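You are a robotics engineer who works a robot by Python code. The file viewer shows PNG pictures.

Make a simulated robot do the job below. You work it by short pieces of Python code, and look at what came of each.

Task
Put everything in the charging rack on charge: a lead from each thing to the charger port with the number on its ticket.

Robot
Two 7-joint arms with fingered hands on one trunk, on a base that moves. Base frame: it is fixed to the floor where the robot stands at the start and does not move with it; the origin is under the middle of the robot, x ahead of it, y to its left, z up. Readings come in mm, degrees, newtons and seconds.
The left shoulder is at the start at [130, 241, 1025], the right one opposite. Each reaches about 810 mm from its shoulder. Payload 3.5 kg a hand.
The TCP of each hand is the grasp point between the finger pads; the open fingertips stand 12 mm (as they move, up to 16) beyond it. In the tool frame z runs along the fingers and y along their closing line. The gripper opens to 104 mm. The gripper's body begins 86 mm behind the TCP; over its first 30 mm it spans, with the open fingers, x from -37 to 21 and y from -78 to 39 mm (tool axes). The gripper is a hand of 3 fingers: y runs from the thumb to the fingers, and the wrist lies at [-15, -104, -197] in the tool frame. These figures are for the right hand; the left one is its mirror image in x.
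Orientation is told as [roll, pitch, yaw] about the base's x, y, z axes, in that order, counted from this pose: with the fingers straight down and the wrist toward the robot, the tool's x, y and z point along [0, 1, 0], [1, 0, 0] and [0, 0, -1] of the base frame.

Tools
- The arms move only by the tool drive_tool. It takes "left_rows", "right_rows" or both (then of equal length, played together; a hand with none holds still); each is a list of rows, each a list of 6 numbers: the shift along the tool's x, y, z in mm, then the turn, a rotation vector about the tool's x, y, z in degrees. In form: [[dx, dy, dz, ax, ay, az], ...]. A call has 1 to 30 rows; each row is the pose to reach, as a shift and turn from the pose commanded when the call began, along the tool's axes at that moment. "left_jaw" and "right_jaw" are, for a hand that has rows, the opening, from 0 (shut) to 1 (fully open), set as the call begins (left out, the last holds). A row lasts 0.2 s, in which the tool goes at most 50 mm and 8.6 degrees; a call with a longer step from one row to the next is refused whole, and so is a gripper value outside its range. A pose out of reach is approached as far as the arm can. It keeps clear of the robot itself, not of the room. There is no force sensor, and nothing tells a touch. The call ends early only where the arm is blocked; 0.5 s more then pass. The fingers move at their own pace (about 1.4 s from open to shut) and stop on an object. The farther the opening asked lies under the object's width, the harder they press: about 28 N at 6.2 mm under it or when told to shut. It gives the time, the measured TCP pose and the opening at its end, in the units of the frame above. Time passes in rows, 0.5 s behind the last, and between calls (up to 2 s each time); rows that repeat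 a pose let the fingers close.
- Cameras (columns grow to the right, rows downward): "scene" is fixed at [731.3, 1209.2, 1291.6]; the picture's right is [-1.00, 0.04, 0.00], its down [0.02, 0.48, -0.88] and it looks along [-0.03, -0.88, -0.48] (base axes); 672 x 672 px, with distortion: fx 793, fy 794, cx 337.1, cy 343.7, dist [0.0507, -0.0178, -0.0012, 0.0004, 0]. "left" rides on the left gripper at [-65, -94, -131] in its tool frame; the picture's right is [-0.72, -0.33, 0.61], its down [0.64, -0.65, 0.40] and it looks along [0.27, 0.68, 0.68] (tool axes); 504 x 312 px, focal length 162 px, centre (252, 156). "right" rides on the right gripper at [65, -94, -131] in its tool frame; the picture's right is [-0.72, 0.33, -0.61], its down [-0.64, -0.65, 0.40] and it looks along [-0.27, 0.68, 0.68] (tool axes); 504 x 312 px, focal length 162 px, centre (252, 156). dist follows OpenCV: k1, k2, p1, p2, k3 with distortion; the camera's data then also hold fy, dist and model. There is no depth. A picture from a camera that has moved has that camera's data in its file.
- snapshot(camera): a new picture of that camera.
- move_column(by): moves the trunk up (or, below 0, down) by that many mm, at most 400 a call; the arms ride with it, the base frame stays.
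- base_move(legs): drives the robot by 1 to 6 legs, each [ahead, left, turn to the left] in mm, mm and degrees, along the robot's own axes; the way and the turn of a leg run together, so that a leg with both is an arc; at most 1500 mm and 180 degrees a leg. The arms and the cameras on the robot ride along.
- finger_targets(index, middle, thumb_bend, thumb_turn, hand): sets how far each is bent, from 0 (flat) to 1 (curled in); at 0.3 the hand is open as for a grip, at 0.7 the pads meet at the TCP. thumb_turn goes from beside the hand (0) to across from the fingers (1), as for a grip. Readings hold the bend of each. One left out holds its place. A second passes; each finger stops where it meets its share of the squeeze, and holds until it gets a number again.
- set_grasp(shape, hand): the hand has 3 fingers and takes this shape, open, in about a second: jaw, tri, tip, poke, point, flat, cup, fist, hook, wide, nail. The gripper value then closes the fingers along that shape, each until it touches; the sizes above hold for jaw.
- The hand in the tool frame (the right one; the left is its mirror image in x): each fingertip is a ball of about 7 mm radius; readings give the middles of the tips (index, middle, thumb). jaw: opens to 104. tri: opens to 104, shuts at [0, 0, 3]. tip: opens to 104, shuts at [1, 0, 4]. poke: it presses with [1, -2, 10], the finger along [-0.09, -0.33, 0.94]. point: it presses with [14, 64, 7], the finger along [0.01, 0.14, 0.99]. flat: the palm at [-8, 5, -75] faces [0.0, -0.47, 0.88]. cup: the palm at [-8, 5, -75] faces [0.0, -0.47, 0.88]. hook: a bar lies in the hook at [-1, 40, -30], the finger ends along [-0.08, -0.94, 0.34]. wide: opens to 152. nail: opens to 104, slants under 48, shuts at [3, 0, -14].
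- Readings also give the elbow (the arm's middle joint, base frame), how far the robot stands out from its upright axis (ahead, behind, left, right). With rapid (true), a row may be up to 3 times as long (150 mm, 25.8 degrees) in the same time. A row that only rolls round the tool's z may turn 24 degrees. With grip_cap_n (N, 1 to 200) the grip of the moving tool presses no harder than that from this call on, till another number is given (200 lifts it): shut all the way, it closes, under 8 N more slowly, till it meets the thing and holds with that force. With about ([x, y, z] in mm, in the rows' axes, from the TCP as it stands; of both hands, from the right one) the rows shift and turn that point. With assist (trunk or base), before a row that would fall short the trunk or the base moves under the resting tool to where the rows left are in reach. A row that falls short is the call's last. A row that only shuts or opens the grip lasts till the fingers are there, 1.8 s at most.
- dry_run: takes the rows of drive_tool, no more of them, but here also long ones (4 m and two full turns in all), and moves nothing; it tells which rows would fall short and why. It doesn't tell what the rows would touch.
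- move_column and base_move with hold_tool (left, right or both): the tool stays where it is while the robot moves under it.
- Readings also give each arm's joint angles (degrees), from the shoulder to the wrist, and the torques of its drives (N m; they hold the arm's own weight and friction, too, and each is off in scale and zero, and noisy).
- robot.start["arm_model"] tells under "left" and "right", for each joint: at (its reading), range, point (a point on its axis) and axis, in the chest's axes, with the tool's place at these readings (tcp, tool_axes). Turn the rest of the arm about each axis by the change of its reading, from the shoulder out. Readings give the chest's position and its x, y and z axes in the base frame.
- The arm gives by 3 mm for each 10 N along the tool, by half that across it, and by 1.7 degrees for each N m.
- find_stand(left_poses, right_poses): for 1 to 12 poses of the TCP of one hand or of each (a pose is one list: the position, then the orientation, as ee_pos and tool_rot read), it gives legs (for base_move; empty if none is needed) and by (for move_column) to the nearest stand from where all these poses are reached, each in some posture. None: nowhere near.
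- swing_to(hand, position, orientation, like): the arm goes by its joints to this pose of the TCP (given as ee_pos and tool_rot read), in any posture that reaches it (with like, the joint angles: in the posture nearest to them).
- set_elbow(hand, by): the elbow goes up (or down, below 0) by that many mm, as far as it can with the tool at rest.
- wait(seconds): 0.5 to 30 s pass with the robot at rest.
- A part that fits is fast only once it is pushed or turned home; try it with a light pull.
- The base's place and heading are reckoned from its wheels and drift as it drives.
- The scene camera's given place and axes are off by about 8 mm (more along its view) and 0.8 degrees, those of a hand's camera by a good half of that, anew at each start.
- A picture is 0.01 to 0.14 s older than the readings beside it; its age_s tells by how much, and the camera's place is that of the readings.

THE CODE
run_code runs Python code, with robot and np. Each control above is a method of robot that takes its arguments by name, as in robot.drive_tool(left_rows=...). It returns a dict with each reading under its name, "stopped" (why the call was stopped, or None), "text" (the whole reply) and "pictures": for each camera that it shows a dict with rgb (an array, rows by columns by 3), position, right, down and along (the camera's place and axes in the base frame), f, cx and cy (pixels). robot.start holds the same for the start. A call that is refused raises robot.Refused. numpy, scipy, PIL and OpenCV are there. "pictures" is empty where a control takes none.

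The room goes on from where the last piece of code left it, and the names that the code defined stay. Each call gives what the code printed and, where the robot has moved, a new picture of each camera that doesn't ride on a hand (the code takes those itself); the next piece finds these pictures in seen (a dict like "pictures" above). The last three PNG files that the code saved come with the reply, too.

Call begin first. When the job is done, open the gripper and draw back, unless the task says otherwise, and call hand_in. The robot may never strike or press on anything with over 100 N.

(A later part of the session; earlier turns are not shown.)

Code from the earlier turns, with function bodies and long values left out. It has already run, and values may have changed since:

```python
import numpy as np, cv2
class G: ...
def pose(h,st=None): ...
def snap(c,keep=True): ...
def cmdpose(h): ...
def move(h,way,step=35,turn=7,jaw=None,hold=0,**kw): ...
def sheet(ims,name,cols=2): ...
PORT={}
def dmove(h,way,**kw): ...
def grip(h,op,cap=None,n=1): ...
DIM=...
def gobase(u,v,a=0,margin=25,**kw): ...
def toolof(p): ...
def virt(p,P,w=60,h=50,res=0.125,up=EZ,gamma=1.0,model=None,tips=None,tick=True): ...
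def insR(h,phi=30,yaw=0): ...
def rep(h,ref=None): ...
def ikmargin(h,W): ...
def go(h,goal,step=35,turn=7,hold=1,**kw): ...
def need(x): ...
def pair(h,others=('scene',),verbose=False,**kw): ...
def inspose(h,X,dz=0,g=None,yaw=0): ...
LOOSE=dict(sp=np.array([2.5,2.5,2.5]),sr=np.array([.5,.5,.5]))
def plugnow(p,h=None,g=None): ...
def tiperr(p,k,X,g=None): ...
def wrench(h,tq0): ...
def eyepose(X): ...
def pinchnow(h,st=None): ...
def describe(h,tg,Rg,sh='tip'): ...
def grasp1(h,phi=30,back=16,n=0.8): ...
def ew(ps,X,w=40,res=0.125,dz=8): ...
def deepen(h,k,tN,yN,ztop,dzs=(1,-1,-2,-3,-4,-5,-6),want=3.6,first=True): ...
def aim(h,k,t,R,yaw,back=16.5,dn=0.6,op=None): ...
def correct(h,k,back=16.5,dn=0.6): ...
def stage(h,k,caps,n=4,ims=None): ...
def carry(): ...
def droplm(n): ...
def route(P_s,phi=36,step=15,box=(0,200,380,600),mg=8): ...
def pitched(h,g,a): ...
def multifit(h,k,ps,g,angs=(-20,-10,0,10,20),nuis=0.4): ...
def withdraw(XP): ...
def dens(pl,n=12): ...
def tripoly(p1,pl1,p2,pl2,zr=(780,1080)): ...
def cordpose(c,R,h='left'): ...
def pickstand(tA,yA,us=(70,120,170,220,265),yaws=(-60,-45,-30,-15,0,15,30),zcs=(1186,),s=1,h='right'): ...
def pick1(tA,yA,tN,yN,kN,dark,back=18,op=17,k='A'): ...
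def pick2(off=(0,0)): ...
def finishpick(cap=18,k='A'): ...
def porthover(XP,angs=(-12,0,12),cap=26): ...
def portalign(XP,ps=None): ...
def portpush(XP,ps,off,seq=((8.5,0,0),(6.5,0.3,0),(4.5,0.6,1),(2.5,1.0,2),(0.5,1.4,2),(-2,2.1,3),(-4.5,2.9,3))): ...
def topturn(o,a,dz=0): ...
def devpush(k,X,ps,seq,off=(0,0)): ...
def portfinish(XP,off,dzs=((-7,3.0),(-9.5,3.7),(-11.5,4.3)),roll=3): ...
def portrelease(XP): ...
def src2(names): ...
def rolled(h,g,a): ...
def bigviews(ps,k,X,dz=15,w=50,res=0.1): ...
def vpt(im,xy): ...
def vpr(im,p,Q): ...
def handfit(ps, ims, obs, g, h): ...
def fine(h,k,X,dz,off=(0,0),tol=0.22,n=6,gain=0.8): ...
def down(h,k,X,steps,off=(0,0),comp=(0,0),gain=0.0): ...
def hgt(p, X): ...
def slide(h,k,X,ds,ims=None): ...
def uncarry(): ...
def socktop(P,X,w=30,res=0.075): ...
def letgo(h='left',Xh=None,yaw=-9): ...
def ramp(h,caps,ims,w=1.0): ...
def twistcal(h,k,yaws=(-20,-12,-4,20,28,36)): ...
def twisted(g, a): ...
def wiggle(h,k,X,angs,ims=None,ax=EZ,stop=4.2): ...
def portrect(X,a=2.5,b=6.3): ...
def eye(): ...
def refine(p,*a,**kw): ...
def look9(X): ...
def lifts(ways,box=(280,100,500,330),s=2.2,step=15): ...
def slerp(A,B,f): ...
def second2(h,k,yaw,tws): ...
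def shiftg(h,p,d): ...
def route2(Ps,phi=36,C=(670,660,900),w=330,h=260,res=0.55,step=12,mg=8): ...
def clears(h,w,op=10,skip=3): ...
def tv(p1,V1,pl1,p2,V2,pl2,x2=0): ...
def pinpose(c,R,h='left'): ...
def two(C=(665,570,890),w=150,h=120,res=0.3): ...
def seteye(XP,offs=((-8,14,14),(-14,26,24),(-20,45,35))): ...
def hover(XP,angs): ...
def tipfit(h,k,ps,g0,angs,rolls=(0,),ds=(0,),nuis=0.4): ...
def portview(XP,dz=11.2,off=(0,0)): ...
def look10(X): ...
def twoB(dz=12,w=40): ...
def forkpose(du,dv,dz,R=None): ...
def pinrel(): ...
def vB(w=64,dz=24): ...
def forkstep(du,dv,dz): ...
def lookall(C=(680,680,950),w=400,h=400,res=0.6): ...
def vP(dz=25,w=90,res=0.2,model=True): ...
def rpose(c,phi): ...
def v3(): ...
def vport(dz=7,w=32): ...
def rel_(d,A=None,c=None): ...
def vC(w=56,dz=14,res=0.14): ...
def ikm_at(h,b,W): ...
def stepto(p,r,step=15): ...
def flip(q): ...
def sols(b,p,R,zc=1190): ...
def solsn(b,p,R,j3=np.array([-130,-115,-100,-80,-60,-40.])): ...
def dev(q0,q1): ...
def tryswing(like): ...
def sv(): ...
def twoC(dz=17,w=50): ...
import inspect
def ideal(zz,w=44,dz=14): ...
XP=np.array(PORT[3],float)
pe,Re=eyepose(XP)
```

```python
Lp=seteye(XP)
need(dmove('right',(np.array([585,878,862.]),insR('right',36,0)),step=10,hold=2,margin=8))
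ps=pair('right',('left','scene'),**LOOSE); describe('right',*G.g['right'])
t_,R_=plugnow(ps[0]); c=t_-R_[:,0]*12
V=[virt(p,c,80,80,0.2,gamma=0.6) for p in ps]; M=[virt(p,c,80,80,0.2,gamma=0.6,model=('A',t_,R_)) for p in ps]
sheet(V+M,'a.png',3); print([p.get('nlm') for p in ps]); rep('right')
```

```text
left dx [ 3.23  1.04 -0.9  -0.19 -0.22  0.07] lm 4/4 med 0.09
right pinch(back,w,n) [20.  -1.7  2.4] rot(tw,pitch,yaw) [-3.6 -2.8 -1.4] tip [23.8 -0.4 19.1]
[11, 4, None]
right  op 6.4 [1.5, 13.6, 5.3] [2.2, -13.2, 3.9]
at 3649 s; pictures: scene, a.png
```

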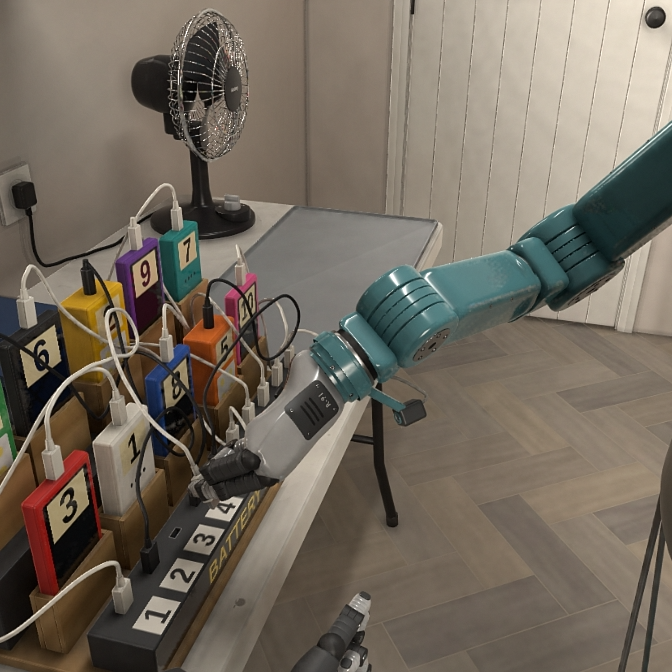

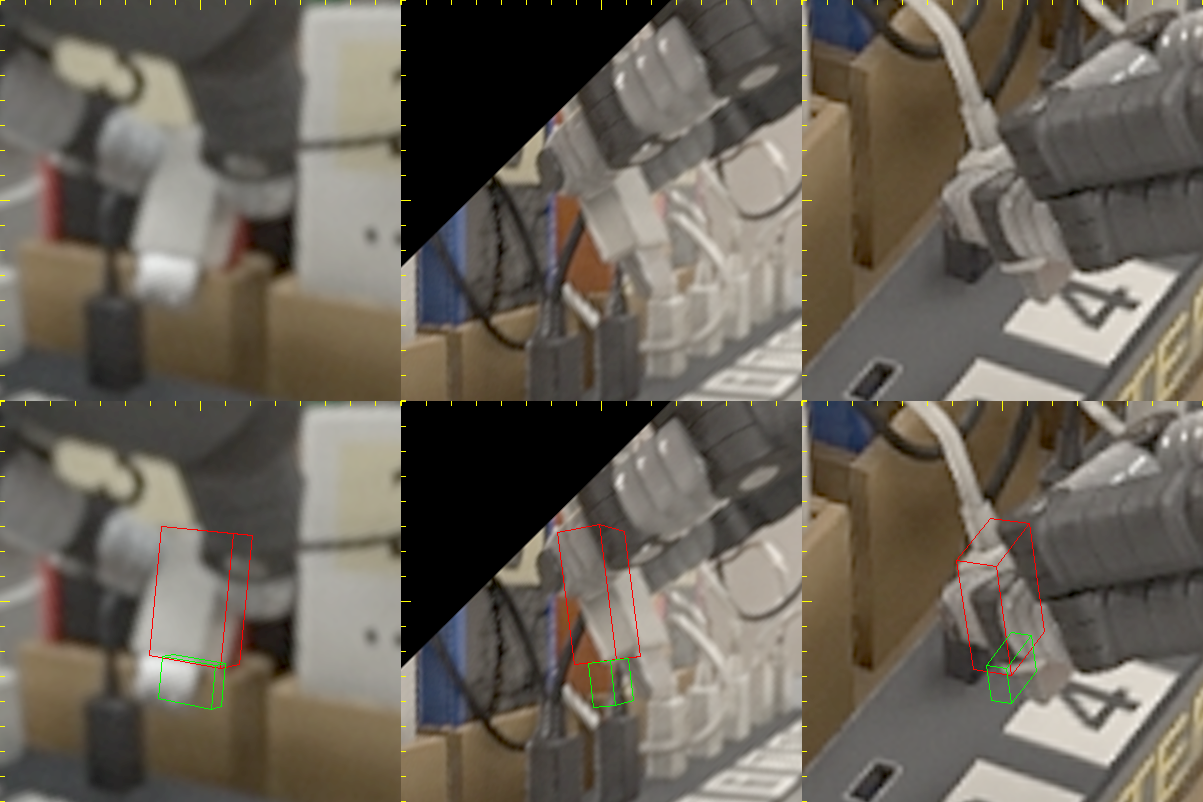

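```python
g0=G.g['right']
for a in (-17,17):
    g_=pitched('right',g0,a); tt=ps[0]; aa,AA=toolof(ps[0]); print(a,(AA@g_[1][:,0]).round(2))
for phi in (10,15,20,28):
    w=rpose(XP+[0,0,20],phi); print(phi,ikmargin('right',[w,rpose(XP+[0,0,60],phi)]),clears('right',w))
print(pose('left')[0])
```

```text
-17 [ 0.15  0.02 -0.99]
17 [-0.43  0.02 -0.9 ]
10 [25. 25.] {'charger': (9, 3), 'port4': (14, 5), 'port2': (1, 4), 'cord2': (24, 4), 'cord5': (27, 7)}
15 [25. 25.] {'charger': (11, 3), 'port4': (14, 5), 'port2': (0, 4), 'cord2': (23, 4), 'cord4': (29, 5), 'cord5': (27, 7)}
20 [25. 25.] {'charger': (13, 3), 'port4': (13, 5), 'port2': (-2, 4), 'cord2': (21, 4), 'cord4': (26, 5), 'cord5': (26, 7)}
28 [25. 25.] {'charger': (17, 3), 'port4': (10, 5), 'port2': (-5, 4), 'cord2': (18, 4), 'cord4': (21, 5), 'cord5': (24, 10)}
[433.28 919.18 785.4 ]
at 3649 s; pictures: none, as the robot has not moved
```

```python
G.g['right']=pitched('right',g0,17)
need(dmove('right',rpose([608,878,850],15),step=6,turn=3,hold=2,margin=5))
ps=pair('right',('left',),**LOOSE); 
multifit('right','A',ps,G.g['right'],angs=(-6,0,6)); print('err',*[x.round(1) for x in tiperr(ps[0],'A',XP)],ps[0].get('nlm'),ps[1].get('nlm'))
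sc=snap('scene'); t_,R_=plugnow(ps[0]); c=t_-R_[:,0]*8
V=[virt(p,c,64,64,0.16,gamma=0.6) for p in list(ps)+[sc]]; M=[virt(p,c,64,64,0.16,gamma=0.6,model=('A',t_,R_)) for p in list(ps)+[sc]]
sheet(V+M,'b.png',3)
```

```text
[8.8, 8.8, 8.8]
right pinch(back,w,n) [19.9 -1.1  1.6] rot(tw,pitch,yaw) [  3.  -19.7  -0.2] tip [27.1 -0.4 10.7]
err [-14.1  -0.1  31.7] [ 0.6  4.5 -2.5] 8 3
at 3650 s; pictures: scene, b.png
```

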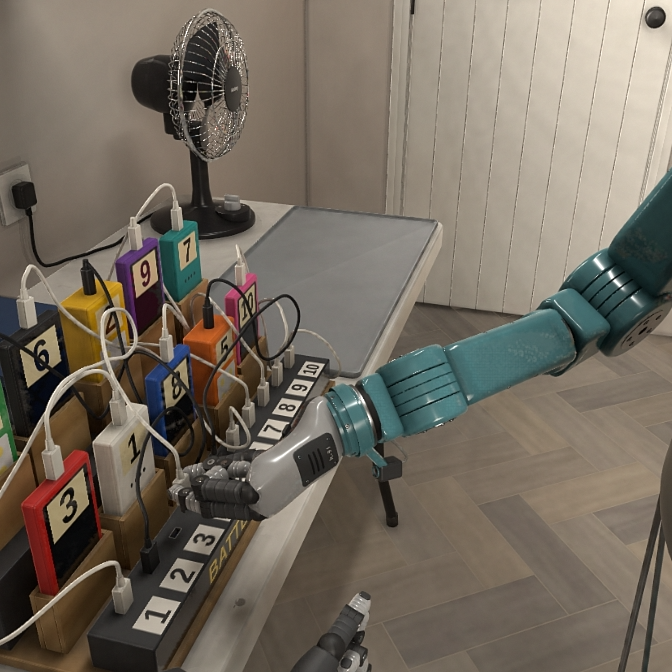

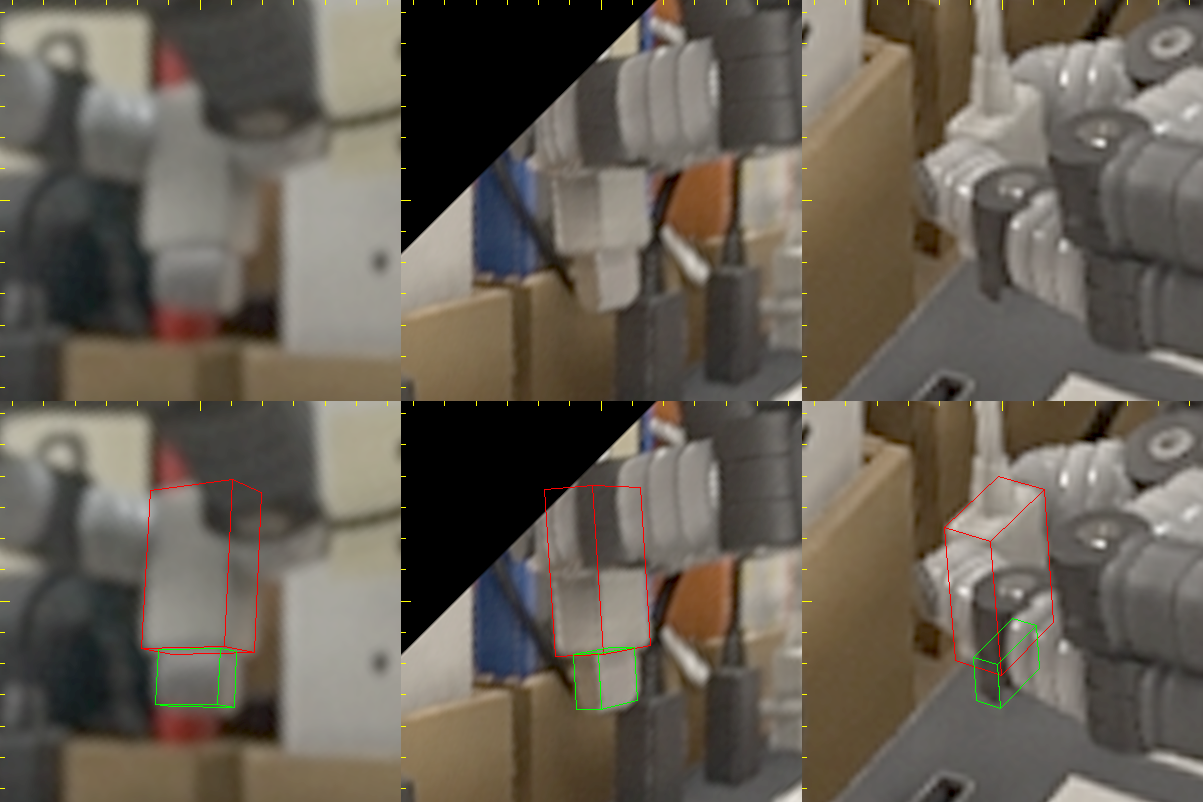

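```python
w=inspose('right',XP,26); print(clears('right',w), clears('right',inspose('right',XP,0)), ikmargin('right',[w,inspose('right',XP,-10)]))
need(move('right',w,step=5,turn=2,hold=2))
ps=pair('right',('left',),**LOOSE); 
multifit('right','A',ps,G.g['right'],angs=(0,)); print('err',*[x.round(1) for x in tiperr(ps[0],'A',XP)],ps[0].get('nlm'),ps[1].get('nlm'))
sc=snap('scene'); t_,R_=plugnow(ps[0]); c=XP+[0,0,22]
V=[virt(p,c,80,80,0.2,gamma=0.6) for p in list(ps)+[sc]]; M=[virt(p,c,80,80,0.2,gamma=0.6,model=('A',t_,R_),tips=portrect(XP)) for p in list(ps)+[sc]]
sheet(V+M,'b.png',3); rep('right')
```

```text
{'port4': (14, 5), 'port2': (5, 4), 'cord2': (28, 4), 'cord4': (18, 5), 'cord5': (24, 7)} {'charger': (8, 3), 'port4': (14, 5), 'port2': (5, 4), 'cord2': (28, 4), 'cord5': (25, 7)} [25. 25.]
[7.7]
right pinch(back,w,n) [19.6  0.5  1.1] rot(tw,pitch,yaw) [  1.2 -18.6   1.3] tip [26.9 -1.  10.7]
err [ 0.7  0.5 17.3] [-1.6 -1.3  1.3] 5 3
right  op 7.1 [1.3, 12.1, 3.4] [2.2, -14.6, 5.1]
at 3652 s; pictures: scene, b.png
```

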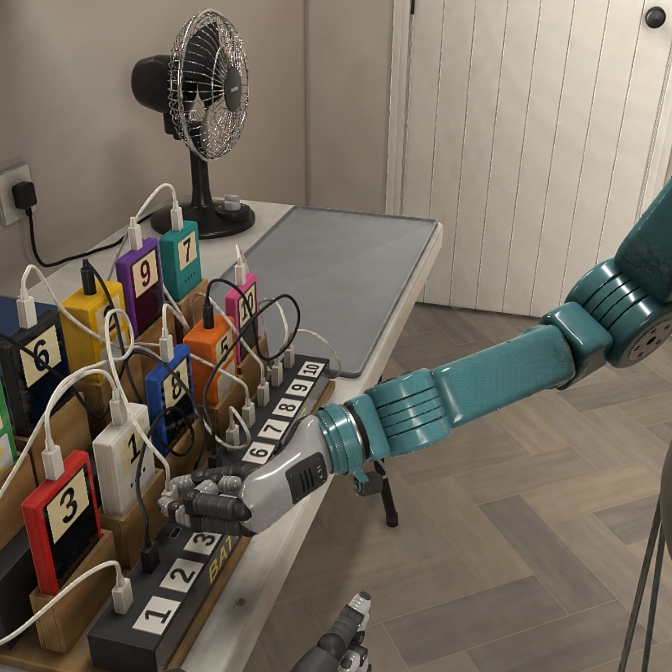

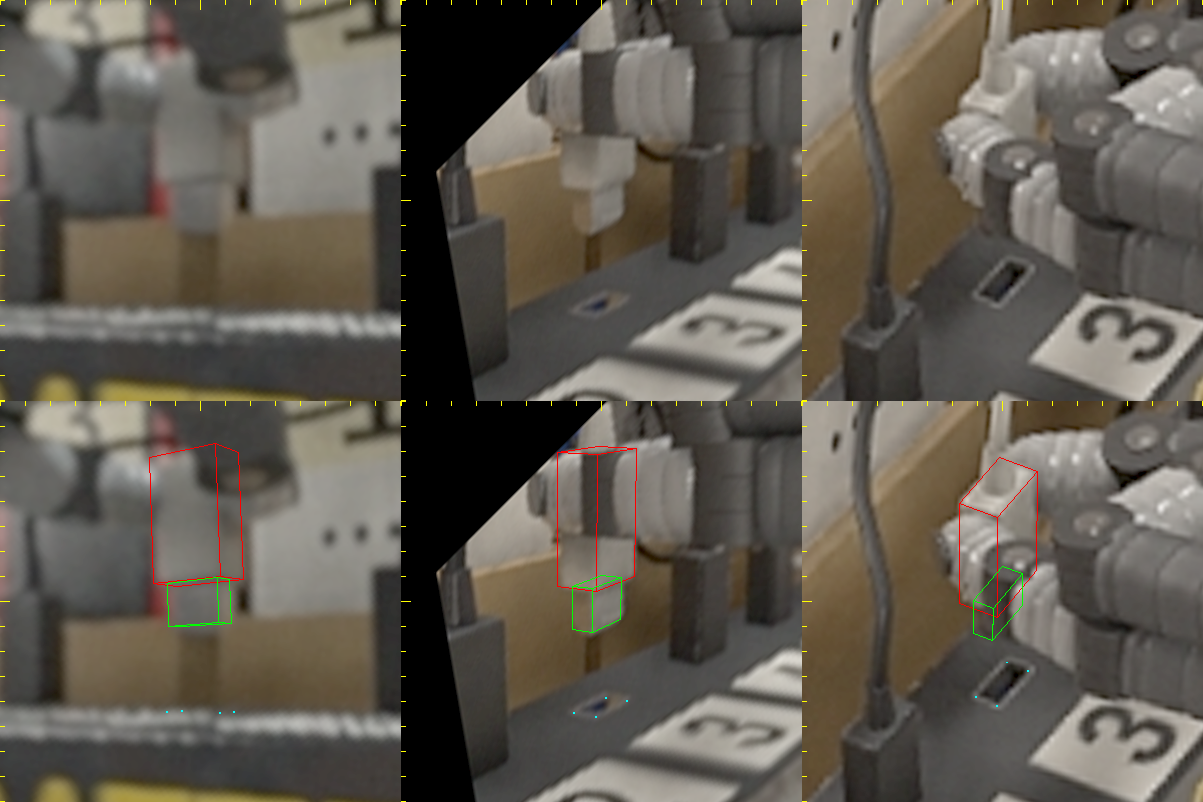

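```python
print(DIM['A'])
need(move('right',inspose('right',XP,12.0),step=3,turn=1.5,hold=2))
def v3(dz=6,w=36,model=True):
    ps=pair('right',('left',),**LOOSE); sc=snap('scene'); t_,R_=plugnow(ps[0]); c=XP+[0,0,dz]
    print('err',*[x.round(1) for x in tiperr(ps[0],'A',XP)],ps[0].get('nlm'),ps[1].get('nlm'),'F',wrench('right',G.tq0).round(1)); rep('right'); G.ps=ps
    V=[virt(p,c,w,w,w/420,gamma=0.55) for p in list(ps)+[sc]]; M=[virt(p,c,w,w,w/420,gamma=0.55,model=('A',t_,R_) if model else None,tips=portrect(XP)) for p in list(ps)+[sc]]
    sheet(V+M,'b.png',3); return ps
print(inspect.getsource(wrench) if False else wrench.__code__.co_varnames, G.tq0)
G.tq0=np.array(G.st['right_joint torques'],float)
ps=v3()
```

```text
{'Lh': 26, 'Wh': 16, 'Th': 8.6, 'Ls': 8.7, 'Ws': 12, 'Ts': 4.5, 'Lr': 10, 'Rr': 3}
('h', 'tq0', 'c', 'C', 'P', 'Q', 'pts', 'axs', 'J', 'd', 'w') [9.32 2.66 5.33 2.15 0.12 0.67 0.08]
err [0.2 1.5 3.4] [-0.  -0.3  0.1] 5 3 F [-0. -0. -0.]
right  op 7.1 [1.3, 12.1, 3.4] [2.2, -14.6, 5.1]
at 3653 s; pictures: scene, b.png
```

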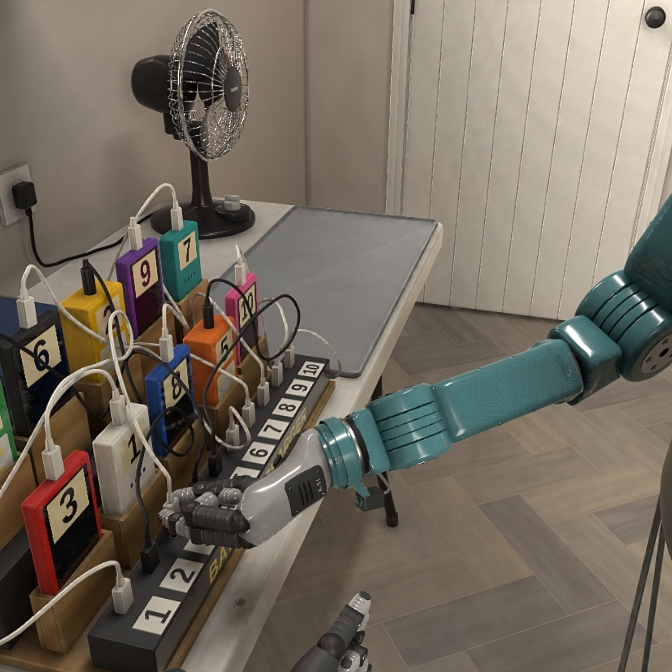

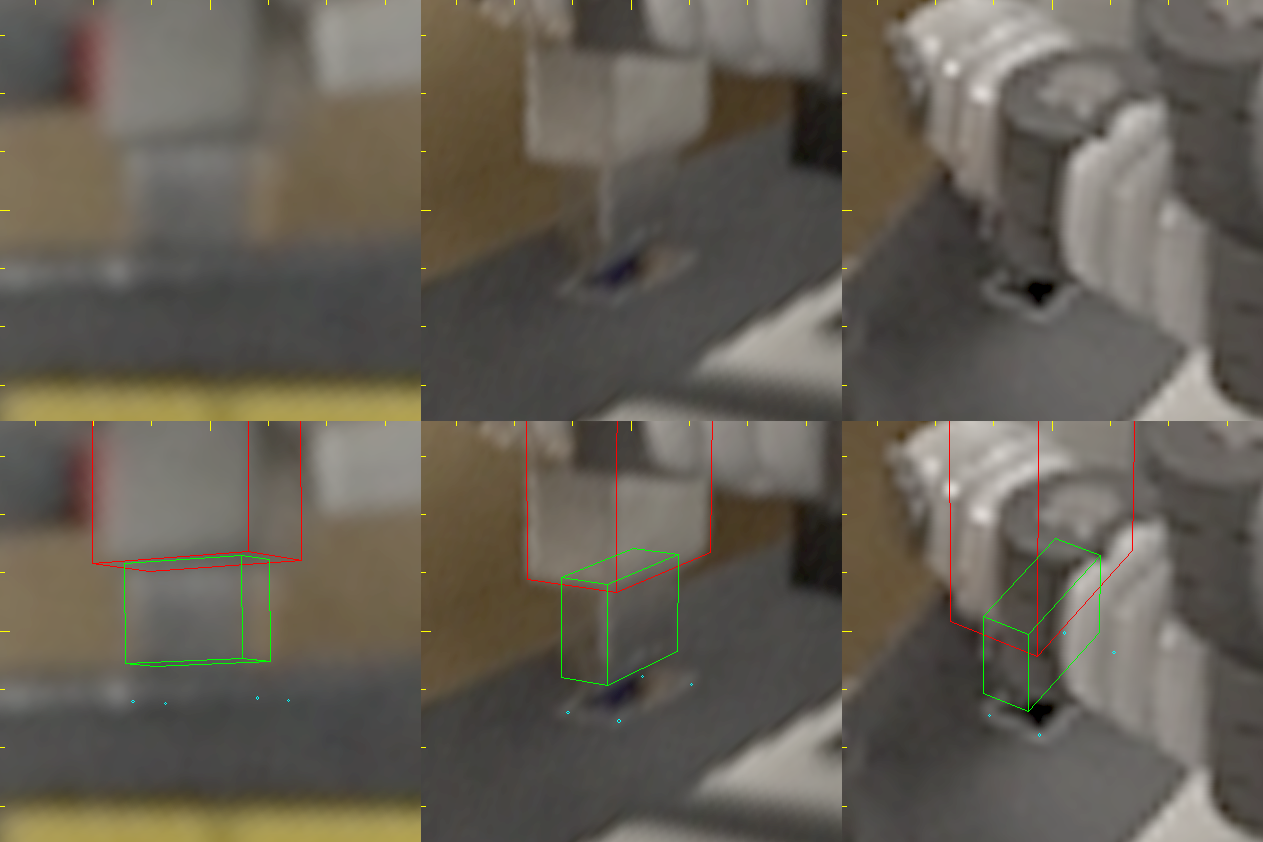

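```python
c,Rc=cmdpose('right'); need(move('right',(c+[-0.1,-1.2,-1.8],Rc),step=1,hold=2))
ps=v3()
```

```text
err [0.4 0.4 1.6] [-0.  -0.3  0. ] 4 2 F [-1.7 -1.4  0.9]
right  op 7.1 [1.3, 12.1, 3.4] [2.2, -14.6, 5.1]
at 3654 s; pictures: scene, b.png
```

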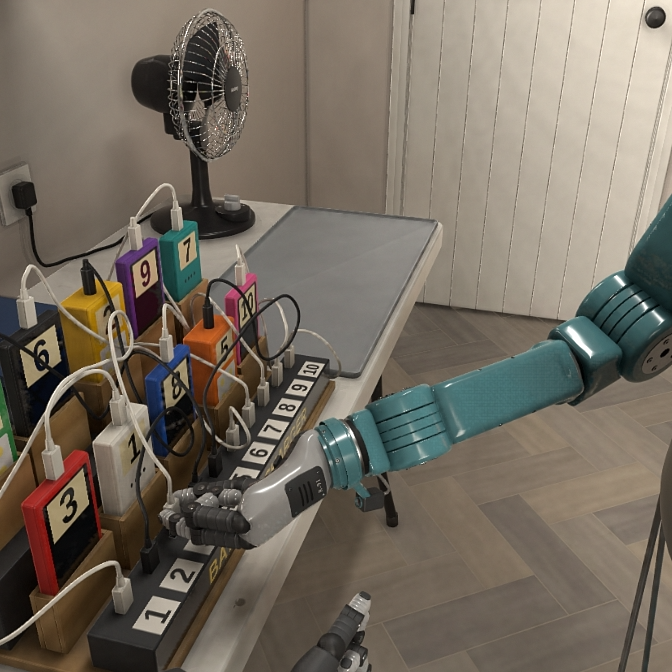

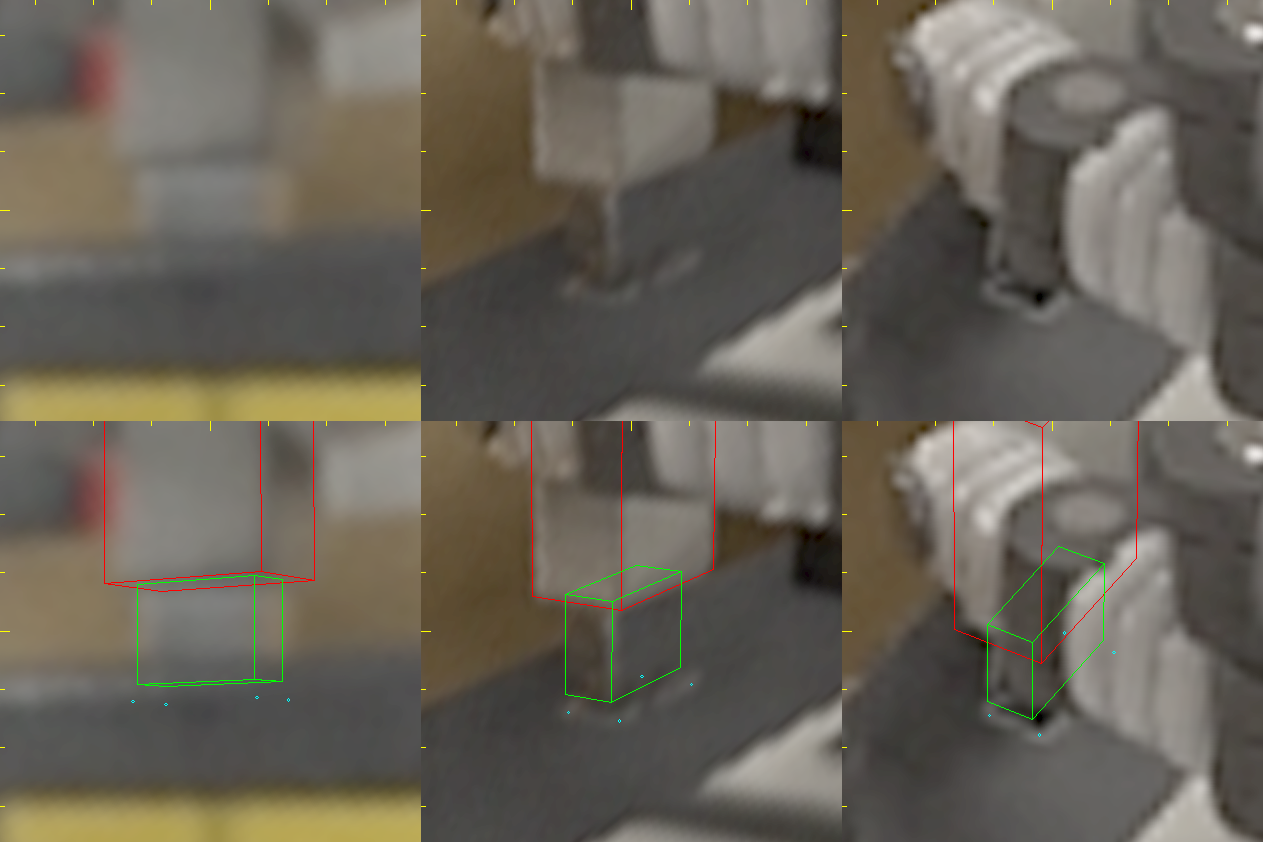

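```python
G.tq0=np.array(G.st['right_joint torques'],float)
c,Rc=cmdpose('right'); need(move('right',(c+[-0.4,-0.2,-1.5],Rc),step=1,hold=1)); print(wrench('right',G.tq0).round(1))
c,Rc=cmdpose('right'); need(move('right',(c+[0,0,-2.5],Rc),step=1,hold=2))
ps=v3(dz=8,w=40)
```

```text
[0.4 0.4 0.8]
err [-0.4  2.3 -0.7] [ 0.1 -0.5  0.2] 4 0 F [1.5 3.3 3.8]
right  op 8.0 [5.7, 12.3, 5.3] [2.3, -11.7, 2.5]
at 3657 s; pictures: scene, b.png
```

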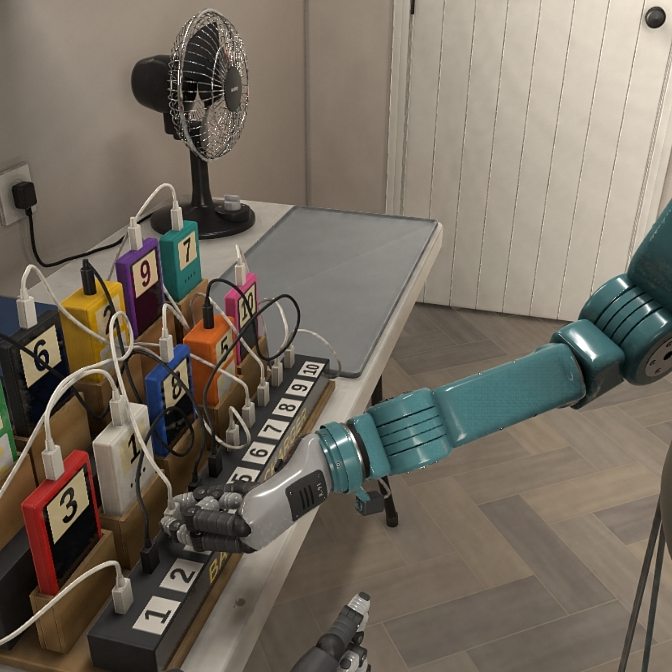

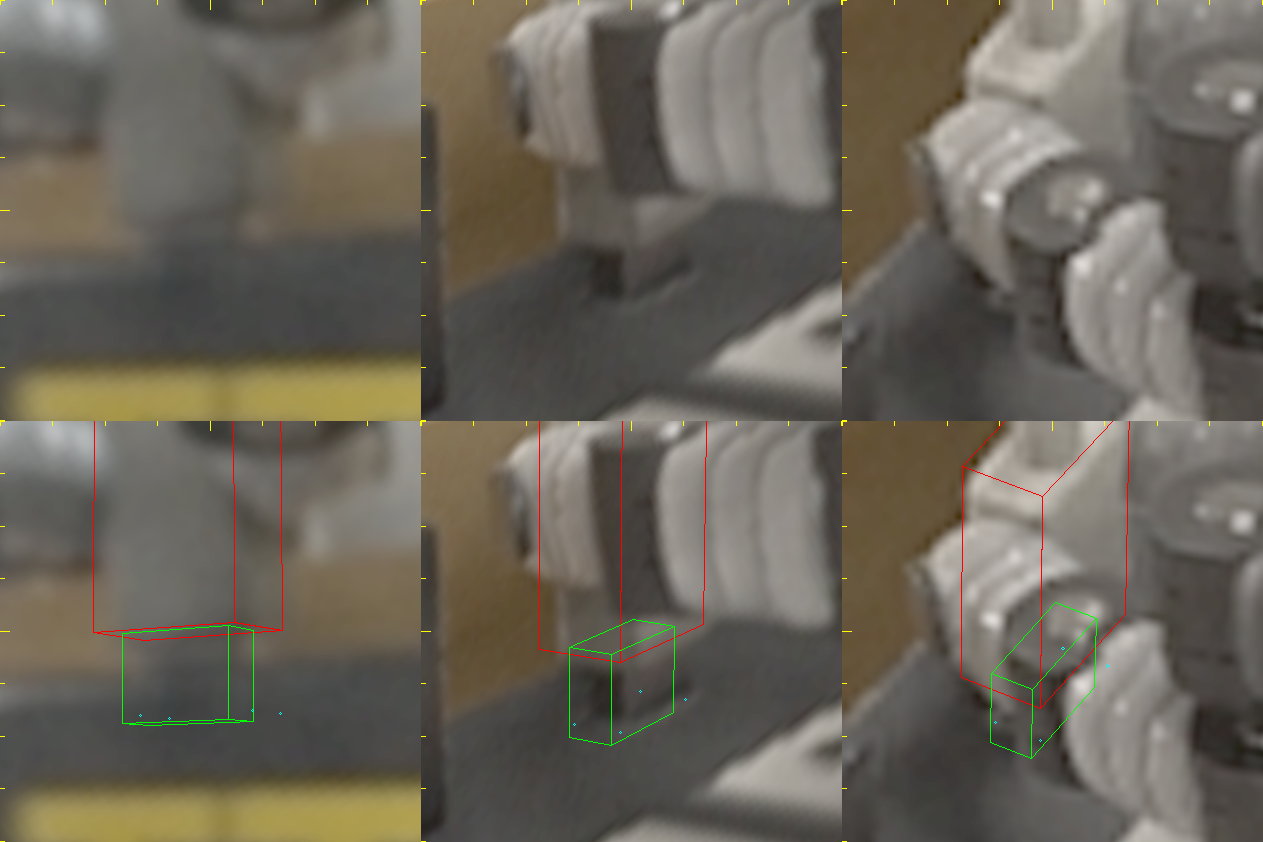

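```python
c,Rc=cmdpose('right'); need(move('right',(c+[0.2,-2.6,0],Rc),step=1,hold=2))
ps=v3(dz=14,w=50,model=False); print(cmdpose('right')[0].round(1),pose('right')[0].round(1))
a,A=toolof(ps[0]); print([(a+A@np.array(t)-XP).round(1) for t in G.st['right_fingertips']])
```

```text
err [-0.2 -2.7 -1.7] [-0.  -0.5 -0.1] 4 0 F [2.7 1.8 2.2]
right  op 8.5 [1.1, 11.6, 3.7] [2.6, -13.2, 2.1]
[615.8 874.9 816.1] [614.9 874.5 817.4]
[array([-2.5,  9.3, 26.3]), array([-60.8,  -7.2,  46.8]), array([ -3.8, -15.5,  24.7])]
at 3658 s; pictures: scene, b.png
```

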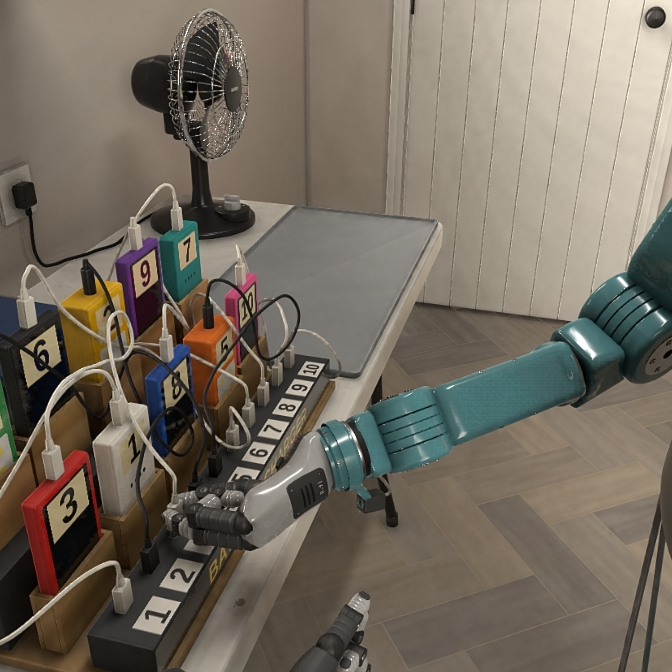

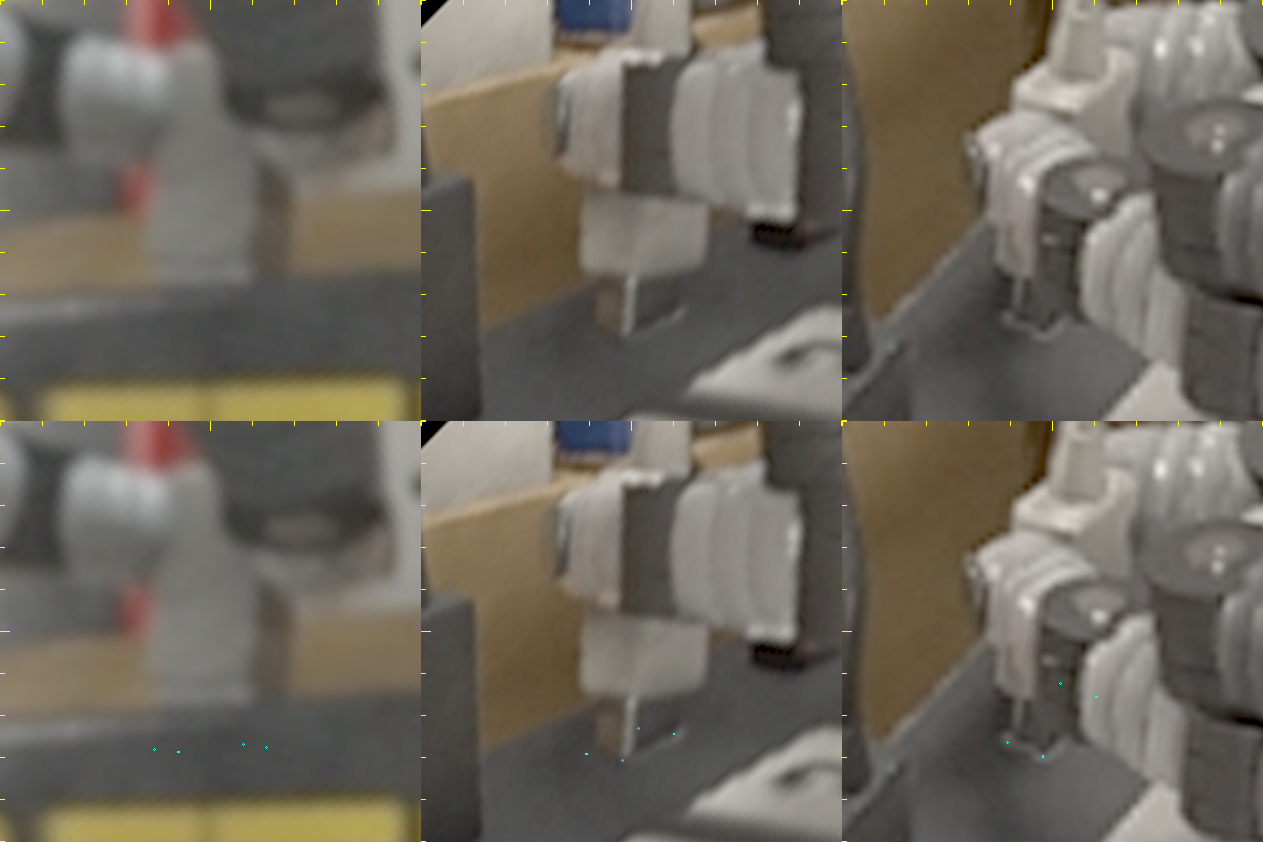

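```python
def stepR(ds,dz=14,w=50):
    ims=[]
    for d in ds:
        c,Rc=cmdpose('right'); need(move('right',(c+np.array(d,float),Rc),step=0.8,hold=2))
        ps=pair('right',('left',),**LOOSE); a,A=toolof(ps[0]); ft=G.st['right_fingertips']
        print(d,'err',tiperr(ps[0],'A',XP)[0].round(1),'pinch',(a+A@pinchnow('right')-XP).round(1),'F',wrench('right',G.tq0).round(1),ft[0],ft[2]); G.ps=ps
        ims.append([virt(p,XP+[0,0,dz],w,w,w/330,gamma=0.55) for p in ps])
    sheet([i[0] for i in ims]+[i[1] for i in ims],'b.png',len(ims))
stepR([(0,0.8,0),(0,0.7,0),(0,0.6,-0.5)])
```

```text
(0, 0.8, 0) err [-0.4 -2.1 -1.8] pinch [-1.6 -1.9 26.5] F [2.  1.2 1.9] [1.1, 11.6, 3.7] [3.2, -12.9, 3.2]
(0, 0.7, 0) err [-0.3 -2.1 -1.8] pinch [-1.6 -2.  26.5] F [1.6 1.  2.1] [1.1, 11.6, 3.7] [3.2, -12.9, 3.2]
(0, 0.6, -0.5) err [-0.4 -1.2 -2.2] pinch [-1.8 -0.9 26.1] F [1.5 0.5 3.3] [1.5, 12.5, 4.2] [2.4, -13.3, 3.7]
at 3660 s; pictures: scene, b.png
```

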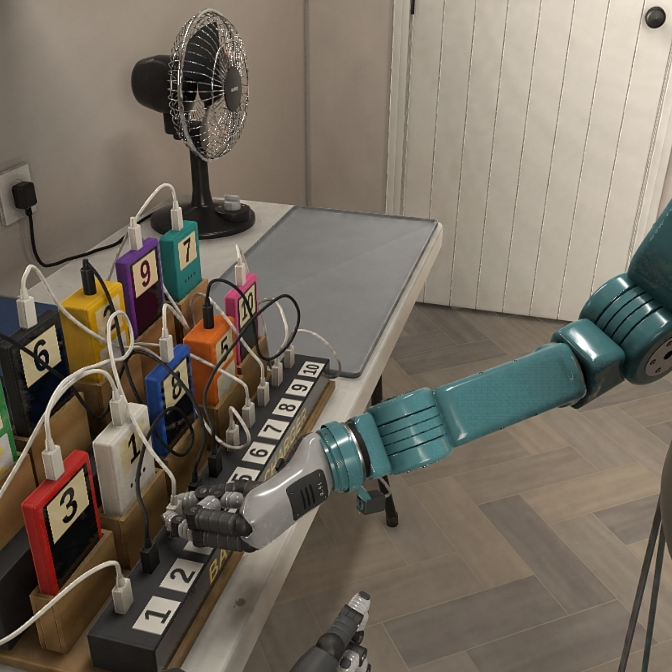

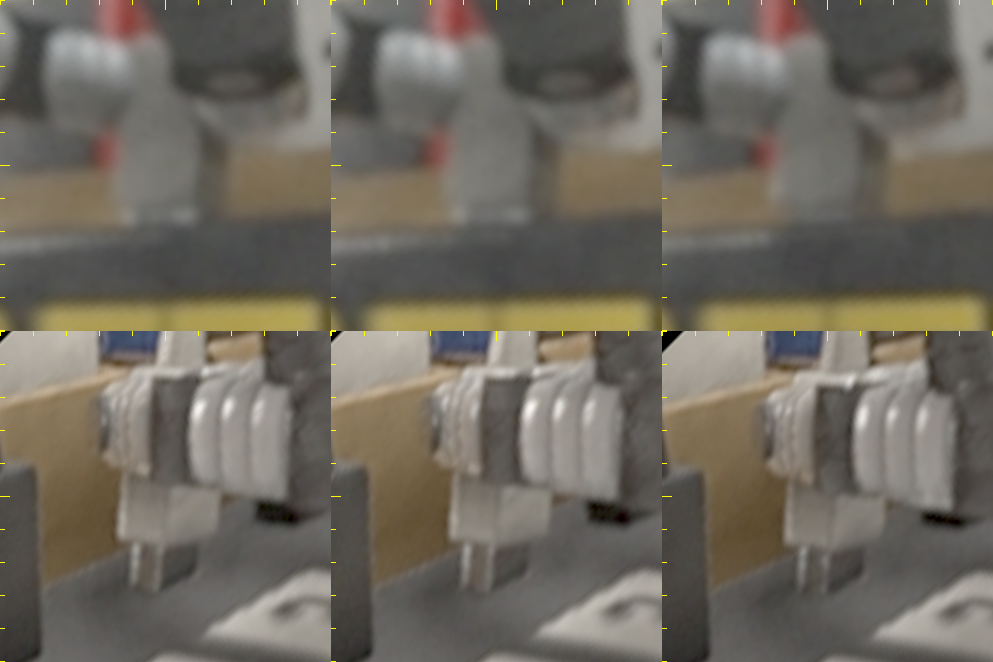

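```python
stepR([(0.2,0,-1.5),(0.2,-0.2,-1.5),(0.2,-0.2,-1.5)])
```

```text
(0.2, 0, -1.5) err [-0.5 -0.6 -2.8] pinch [-1.9  0.3 25.5] F [1.7 1.2 3.8] [1.5, 12.5, 4.2] [1.6, -12.2, 3.5]
(0.2, -0.2, -1.5) err [ 0.4  0.3 -3.9] pinch [-0.9  0.3 24.4] F [2.7 2.4 4.1] [1.5, 12.5, 4.2] [-0.1, -13.8, 2.6]
(0.2, -0.2, -1.5) err [ 0.5  0.  -4.1] pinch [-0.9  0.1 24.2] F [1.6 1.5 5.2] [1.5, 12.5, 4.2] [-0.1, -13.8, 2.6]
at 3663 s; pictures: scene, b.png
```

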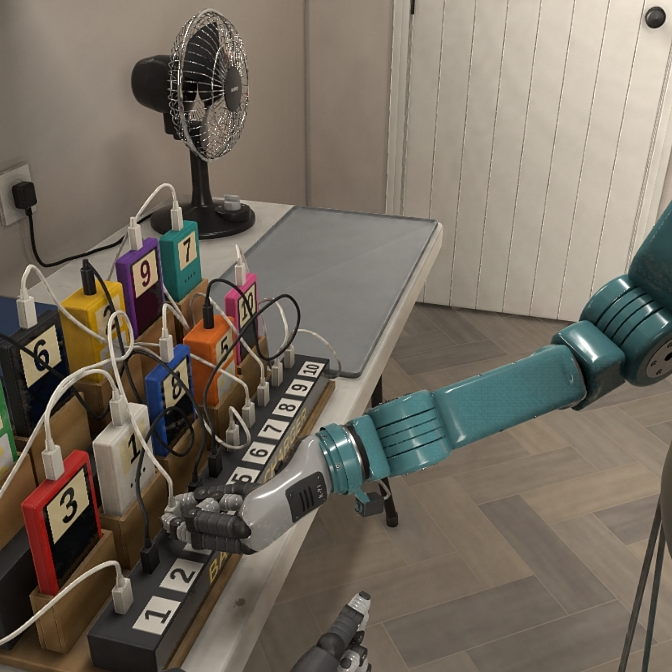

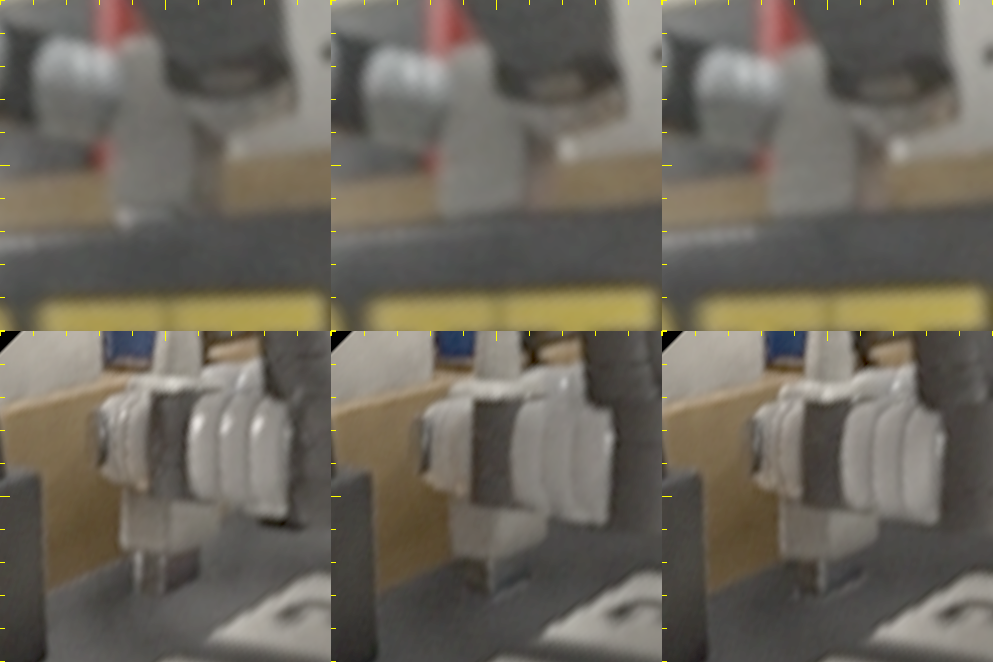

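```python
print(cmdpose('right')[0].round(1),pose('right')[0].round(1))
stepR([(-0.2,0.3,3.0)])
print(cmdpose('right')[0].round(1),pose('right')[0].round(1))
grip('right',0,cap=3,n=4); rep('right')
stepR([(0,0.2,0.8)])
print(cmdpose('right')[0].round(1),pose('right')[0].round(1))
```

```text
[616.4 876.6 811.1] [616.  877.9 814.2]
(-0.2, 0.3, 3.0) err [-0.  -0.5 -3.4] pinch [-1.3  0.  25. ] F [2.  2.1 1.4] [1.5, 12.5, 4.2] [0.6, -13.1, 2.7]
[616.2 876.9 814.1] [615.2 875.1 815. ]
right  op 11.9 [1.4, 12.8, 4.0] [1.1, -13.8, 3.1]
(0, 0.2, 0.8) err [ 0.2 -0.5 -3.7] pinch [-1.1 -0.2 24.6] F [2.1 1.3 0.3] [1.4, 12.8, 4.0] [1.1, -13.8, 3.1]
[616.2 877.1 814.9] [615.4 875.  814.7]
at 3667 s; pictures: scene, b.png
```

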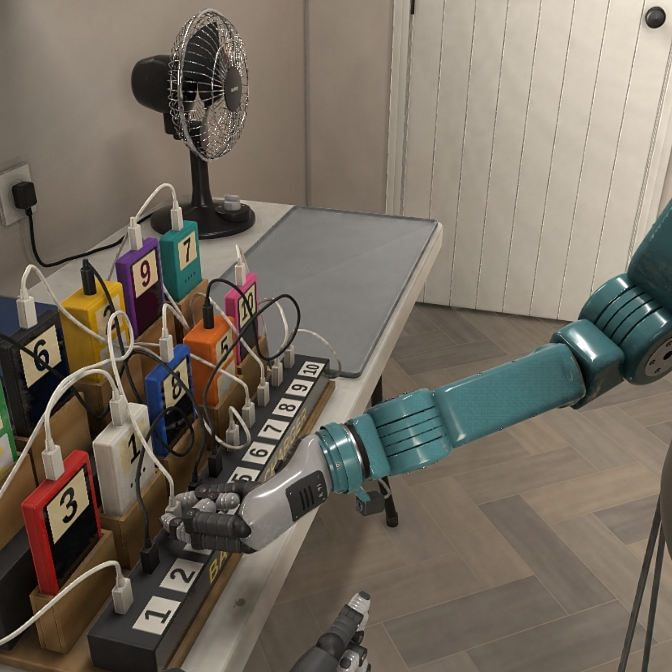

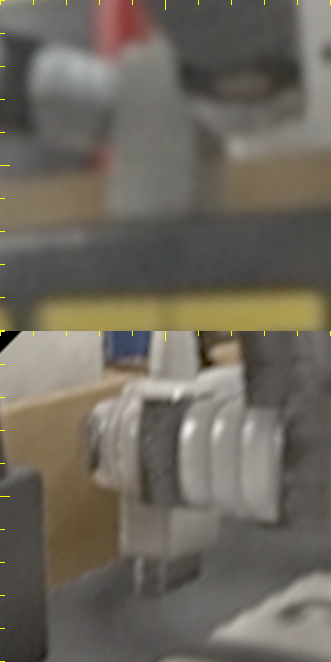

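```python
c0,Rc0=cmdpose('right'); pc=c0+Rc0@pinchnow('right'); print(pc-XP)
from scipy.spatial.transform import Rotation as Rot
Rg=insR('right',28,0); dv=Rot.from_matrix(Rg@Rc0.T).as_rotvec(degrees=True); print(dv.round(1))
ims=[]
for f in (0.33,0.66,1.0):
    A=Rot.from_rotvec(dv*f,degrees=True).as_matrix(); need(move('right',(pc+A@(c0-pc)+[-0.4*f,0,0],A@Rc0),step=1.5,turn=1.2,hold=2))
    ps=pair('right',('left',),**LOOSE); a,A_=toolof(ps[0]); ft=G.st['right_fingertips']
    print('pinch',(a+A_@pinchnow('right')-XP).round(1),ft[0],ft[2],ps[0].get('nlm'))
    ims.append([virt(p,XP+[0,0,14],50,50,50/330,gamma=0.55) for p in ps])
sheet([i[0] for i in ims]+[i[1] for i in ims],'b.png',len(ims))
```

```text
[-0.98 -1.55 24.62]
[-1.3 16.6 -1.2]
pinch [-1.1  0.4 24.6] [1.4, 12.8, 4.0] [1.1, -13.8, 3.1] 4
pinch [-1.7  0.4 24.4] [1.4, 12.8, 4.0] [1.1, -13.8, 3.1] 4
pinch [ 0.   0.8 24.8] [1.4, 12.8, 4.0] [1.1, -13.8, 3.1] 4
at 3671 s; pictures: scene, b.png
```

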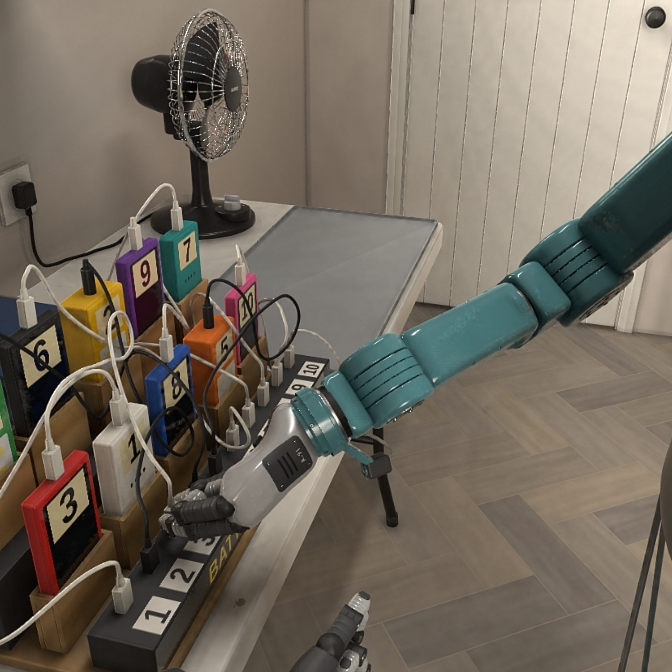

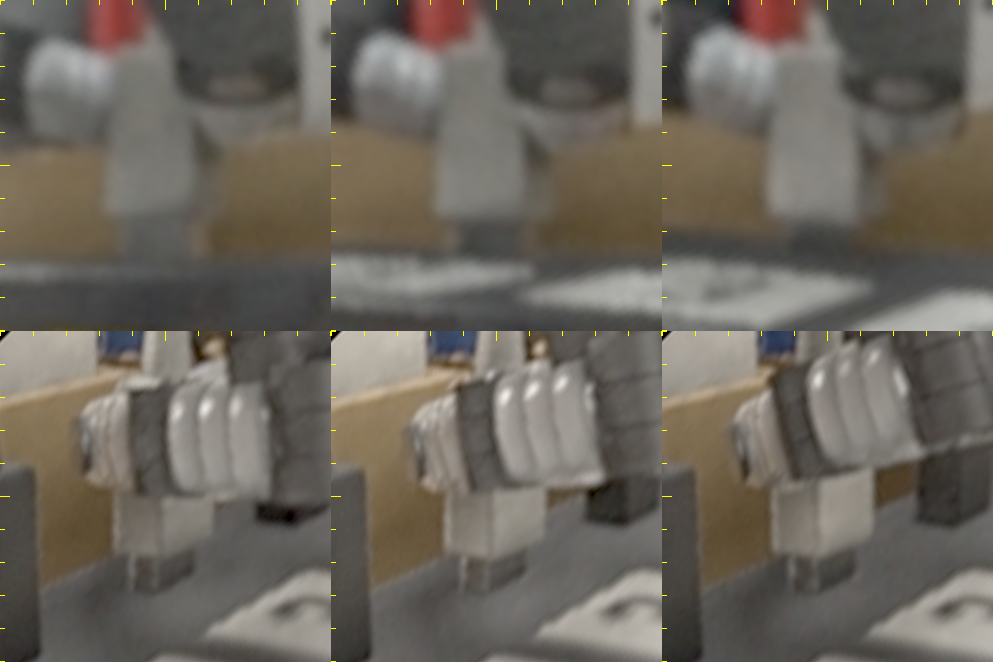

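```python
G.g['right']=grasp1('right',28,19.4,0.8)
c,Rc=cmdpose('right'); need(move('right',(c+[-0.8,-0.5,0],Rc),step=1,hold=2))
grip('right',0,cap=9,n=3); grip('right',0,cap=18,n=3); rep('right')
G.tq0=np.array(G.st['right_joint torques'],float)
stepR([(0,0,0),(0.3,-0.5,-2.5),(0.3,-0.6,-2.5)])
```

```text
right  op 9.9 [0.3, 13.6, 4.8] [1.2, -13.7, 3.6]
(0, 0, 0) err [ 0.1 -0.  -3.6] pinch [-0.7  0.3 24.5] F [ 0.3  0.3 -0.4] [0.3, 13.6, 4.8] [1.2, -13.7, 3.6]
(0.3, -0.5, -2.5) err [-0.4  0.2 -4.2] pinch [-1.4  1.2 23.9] F [2.4 2.1 0.7] [-0.4, 12.8, 3.6] [1.5, -11.5, 3.0]
(0.3, -0.6, -2.5) err [-0.5  0.5 -5. ] pinch [-1.5  0.8 23.1] F [0.8 1.  4.2] [-0.4, 12.8, 3.6] [-0.8, -12.8, 2.5]
at 3677 s; pictures: scene, b.png
```

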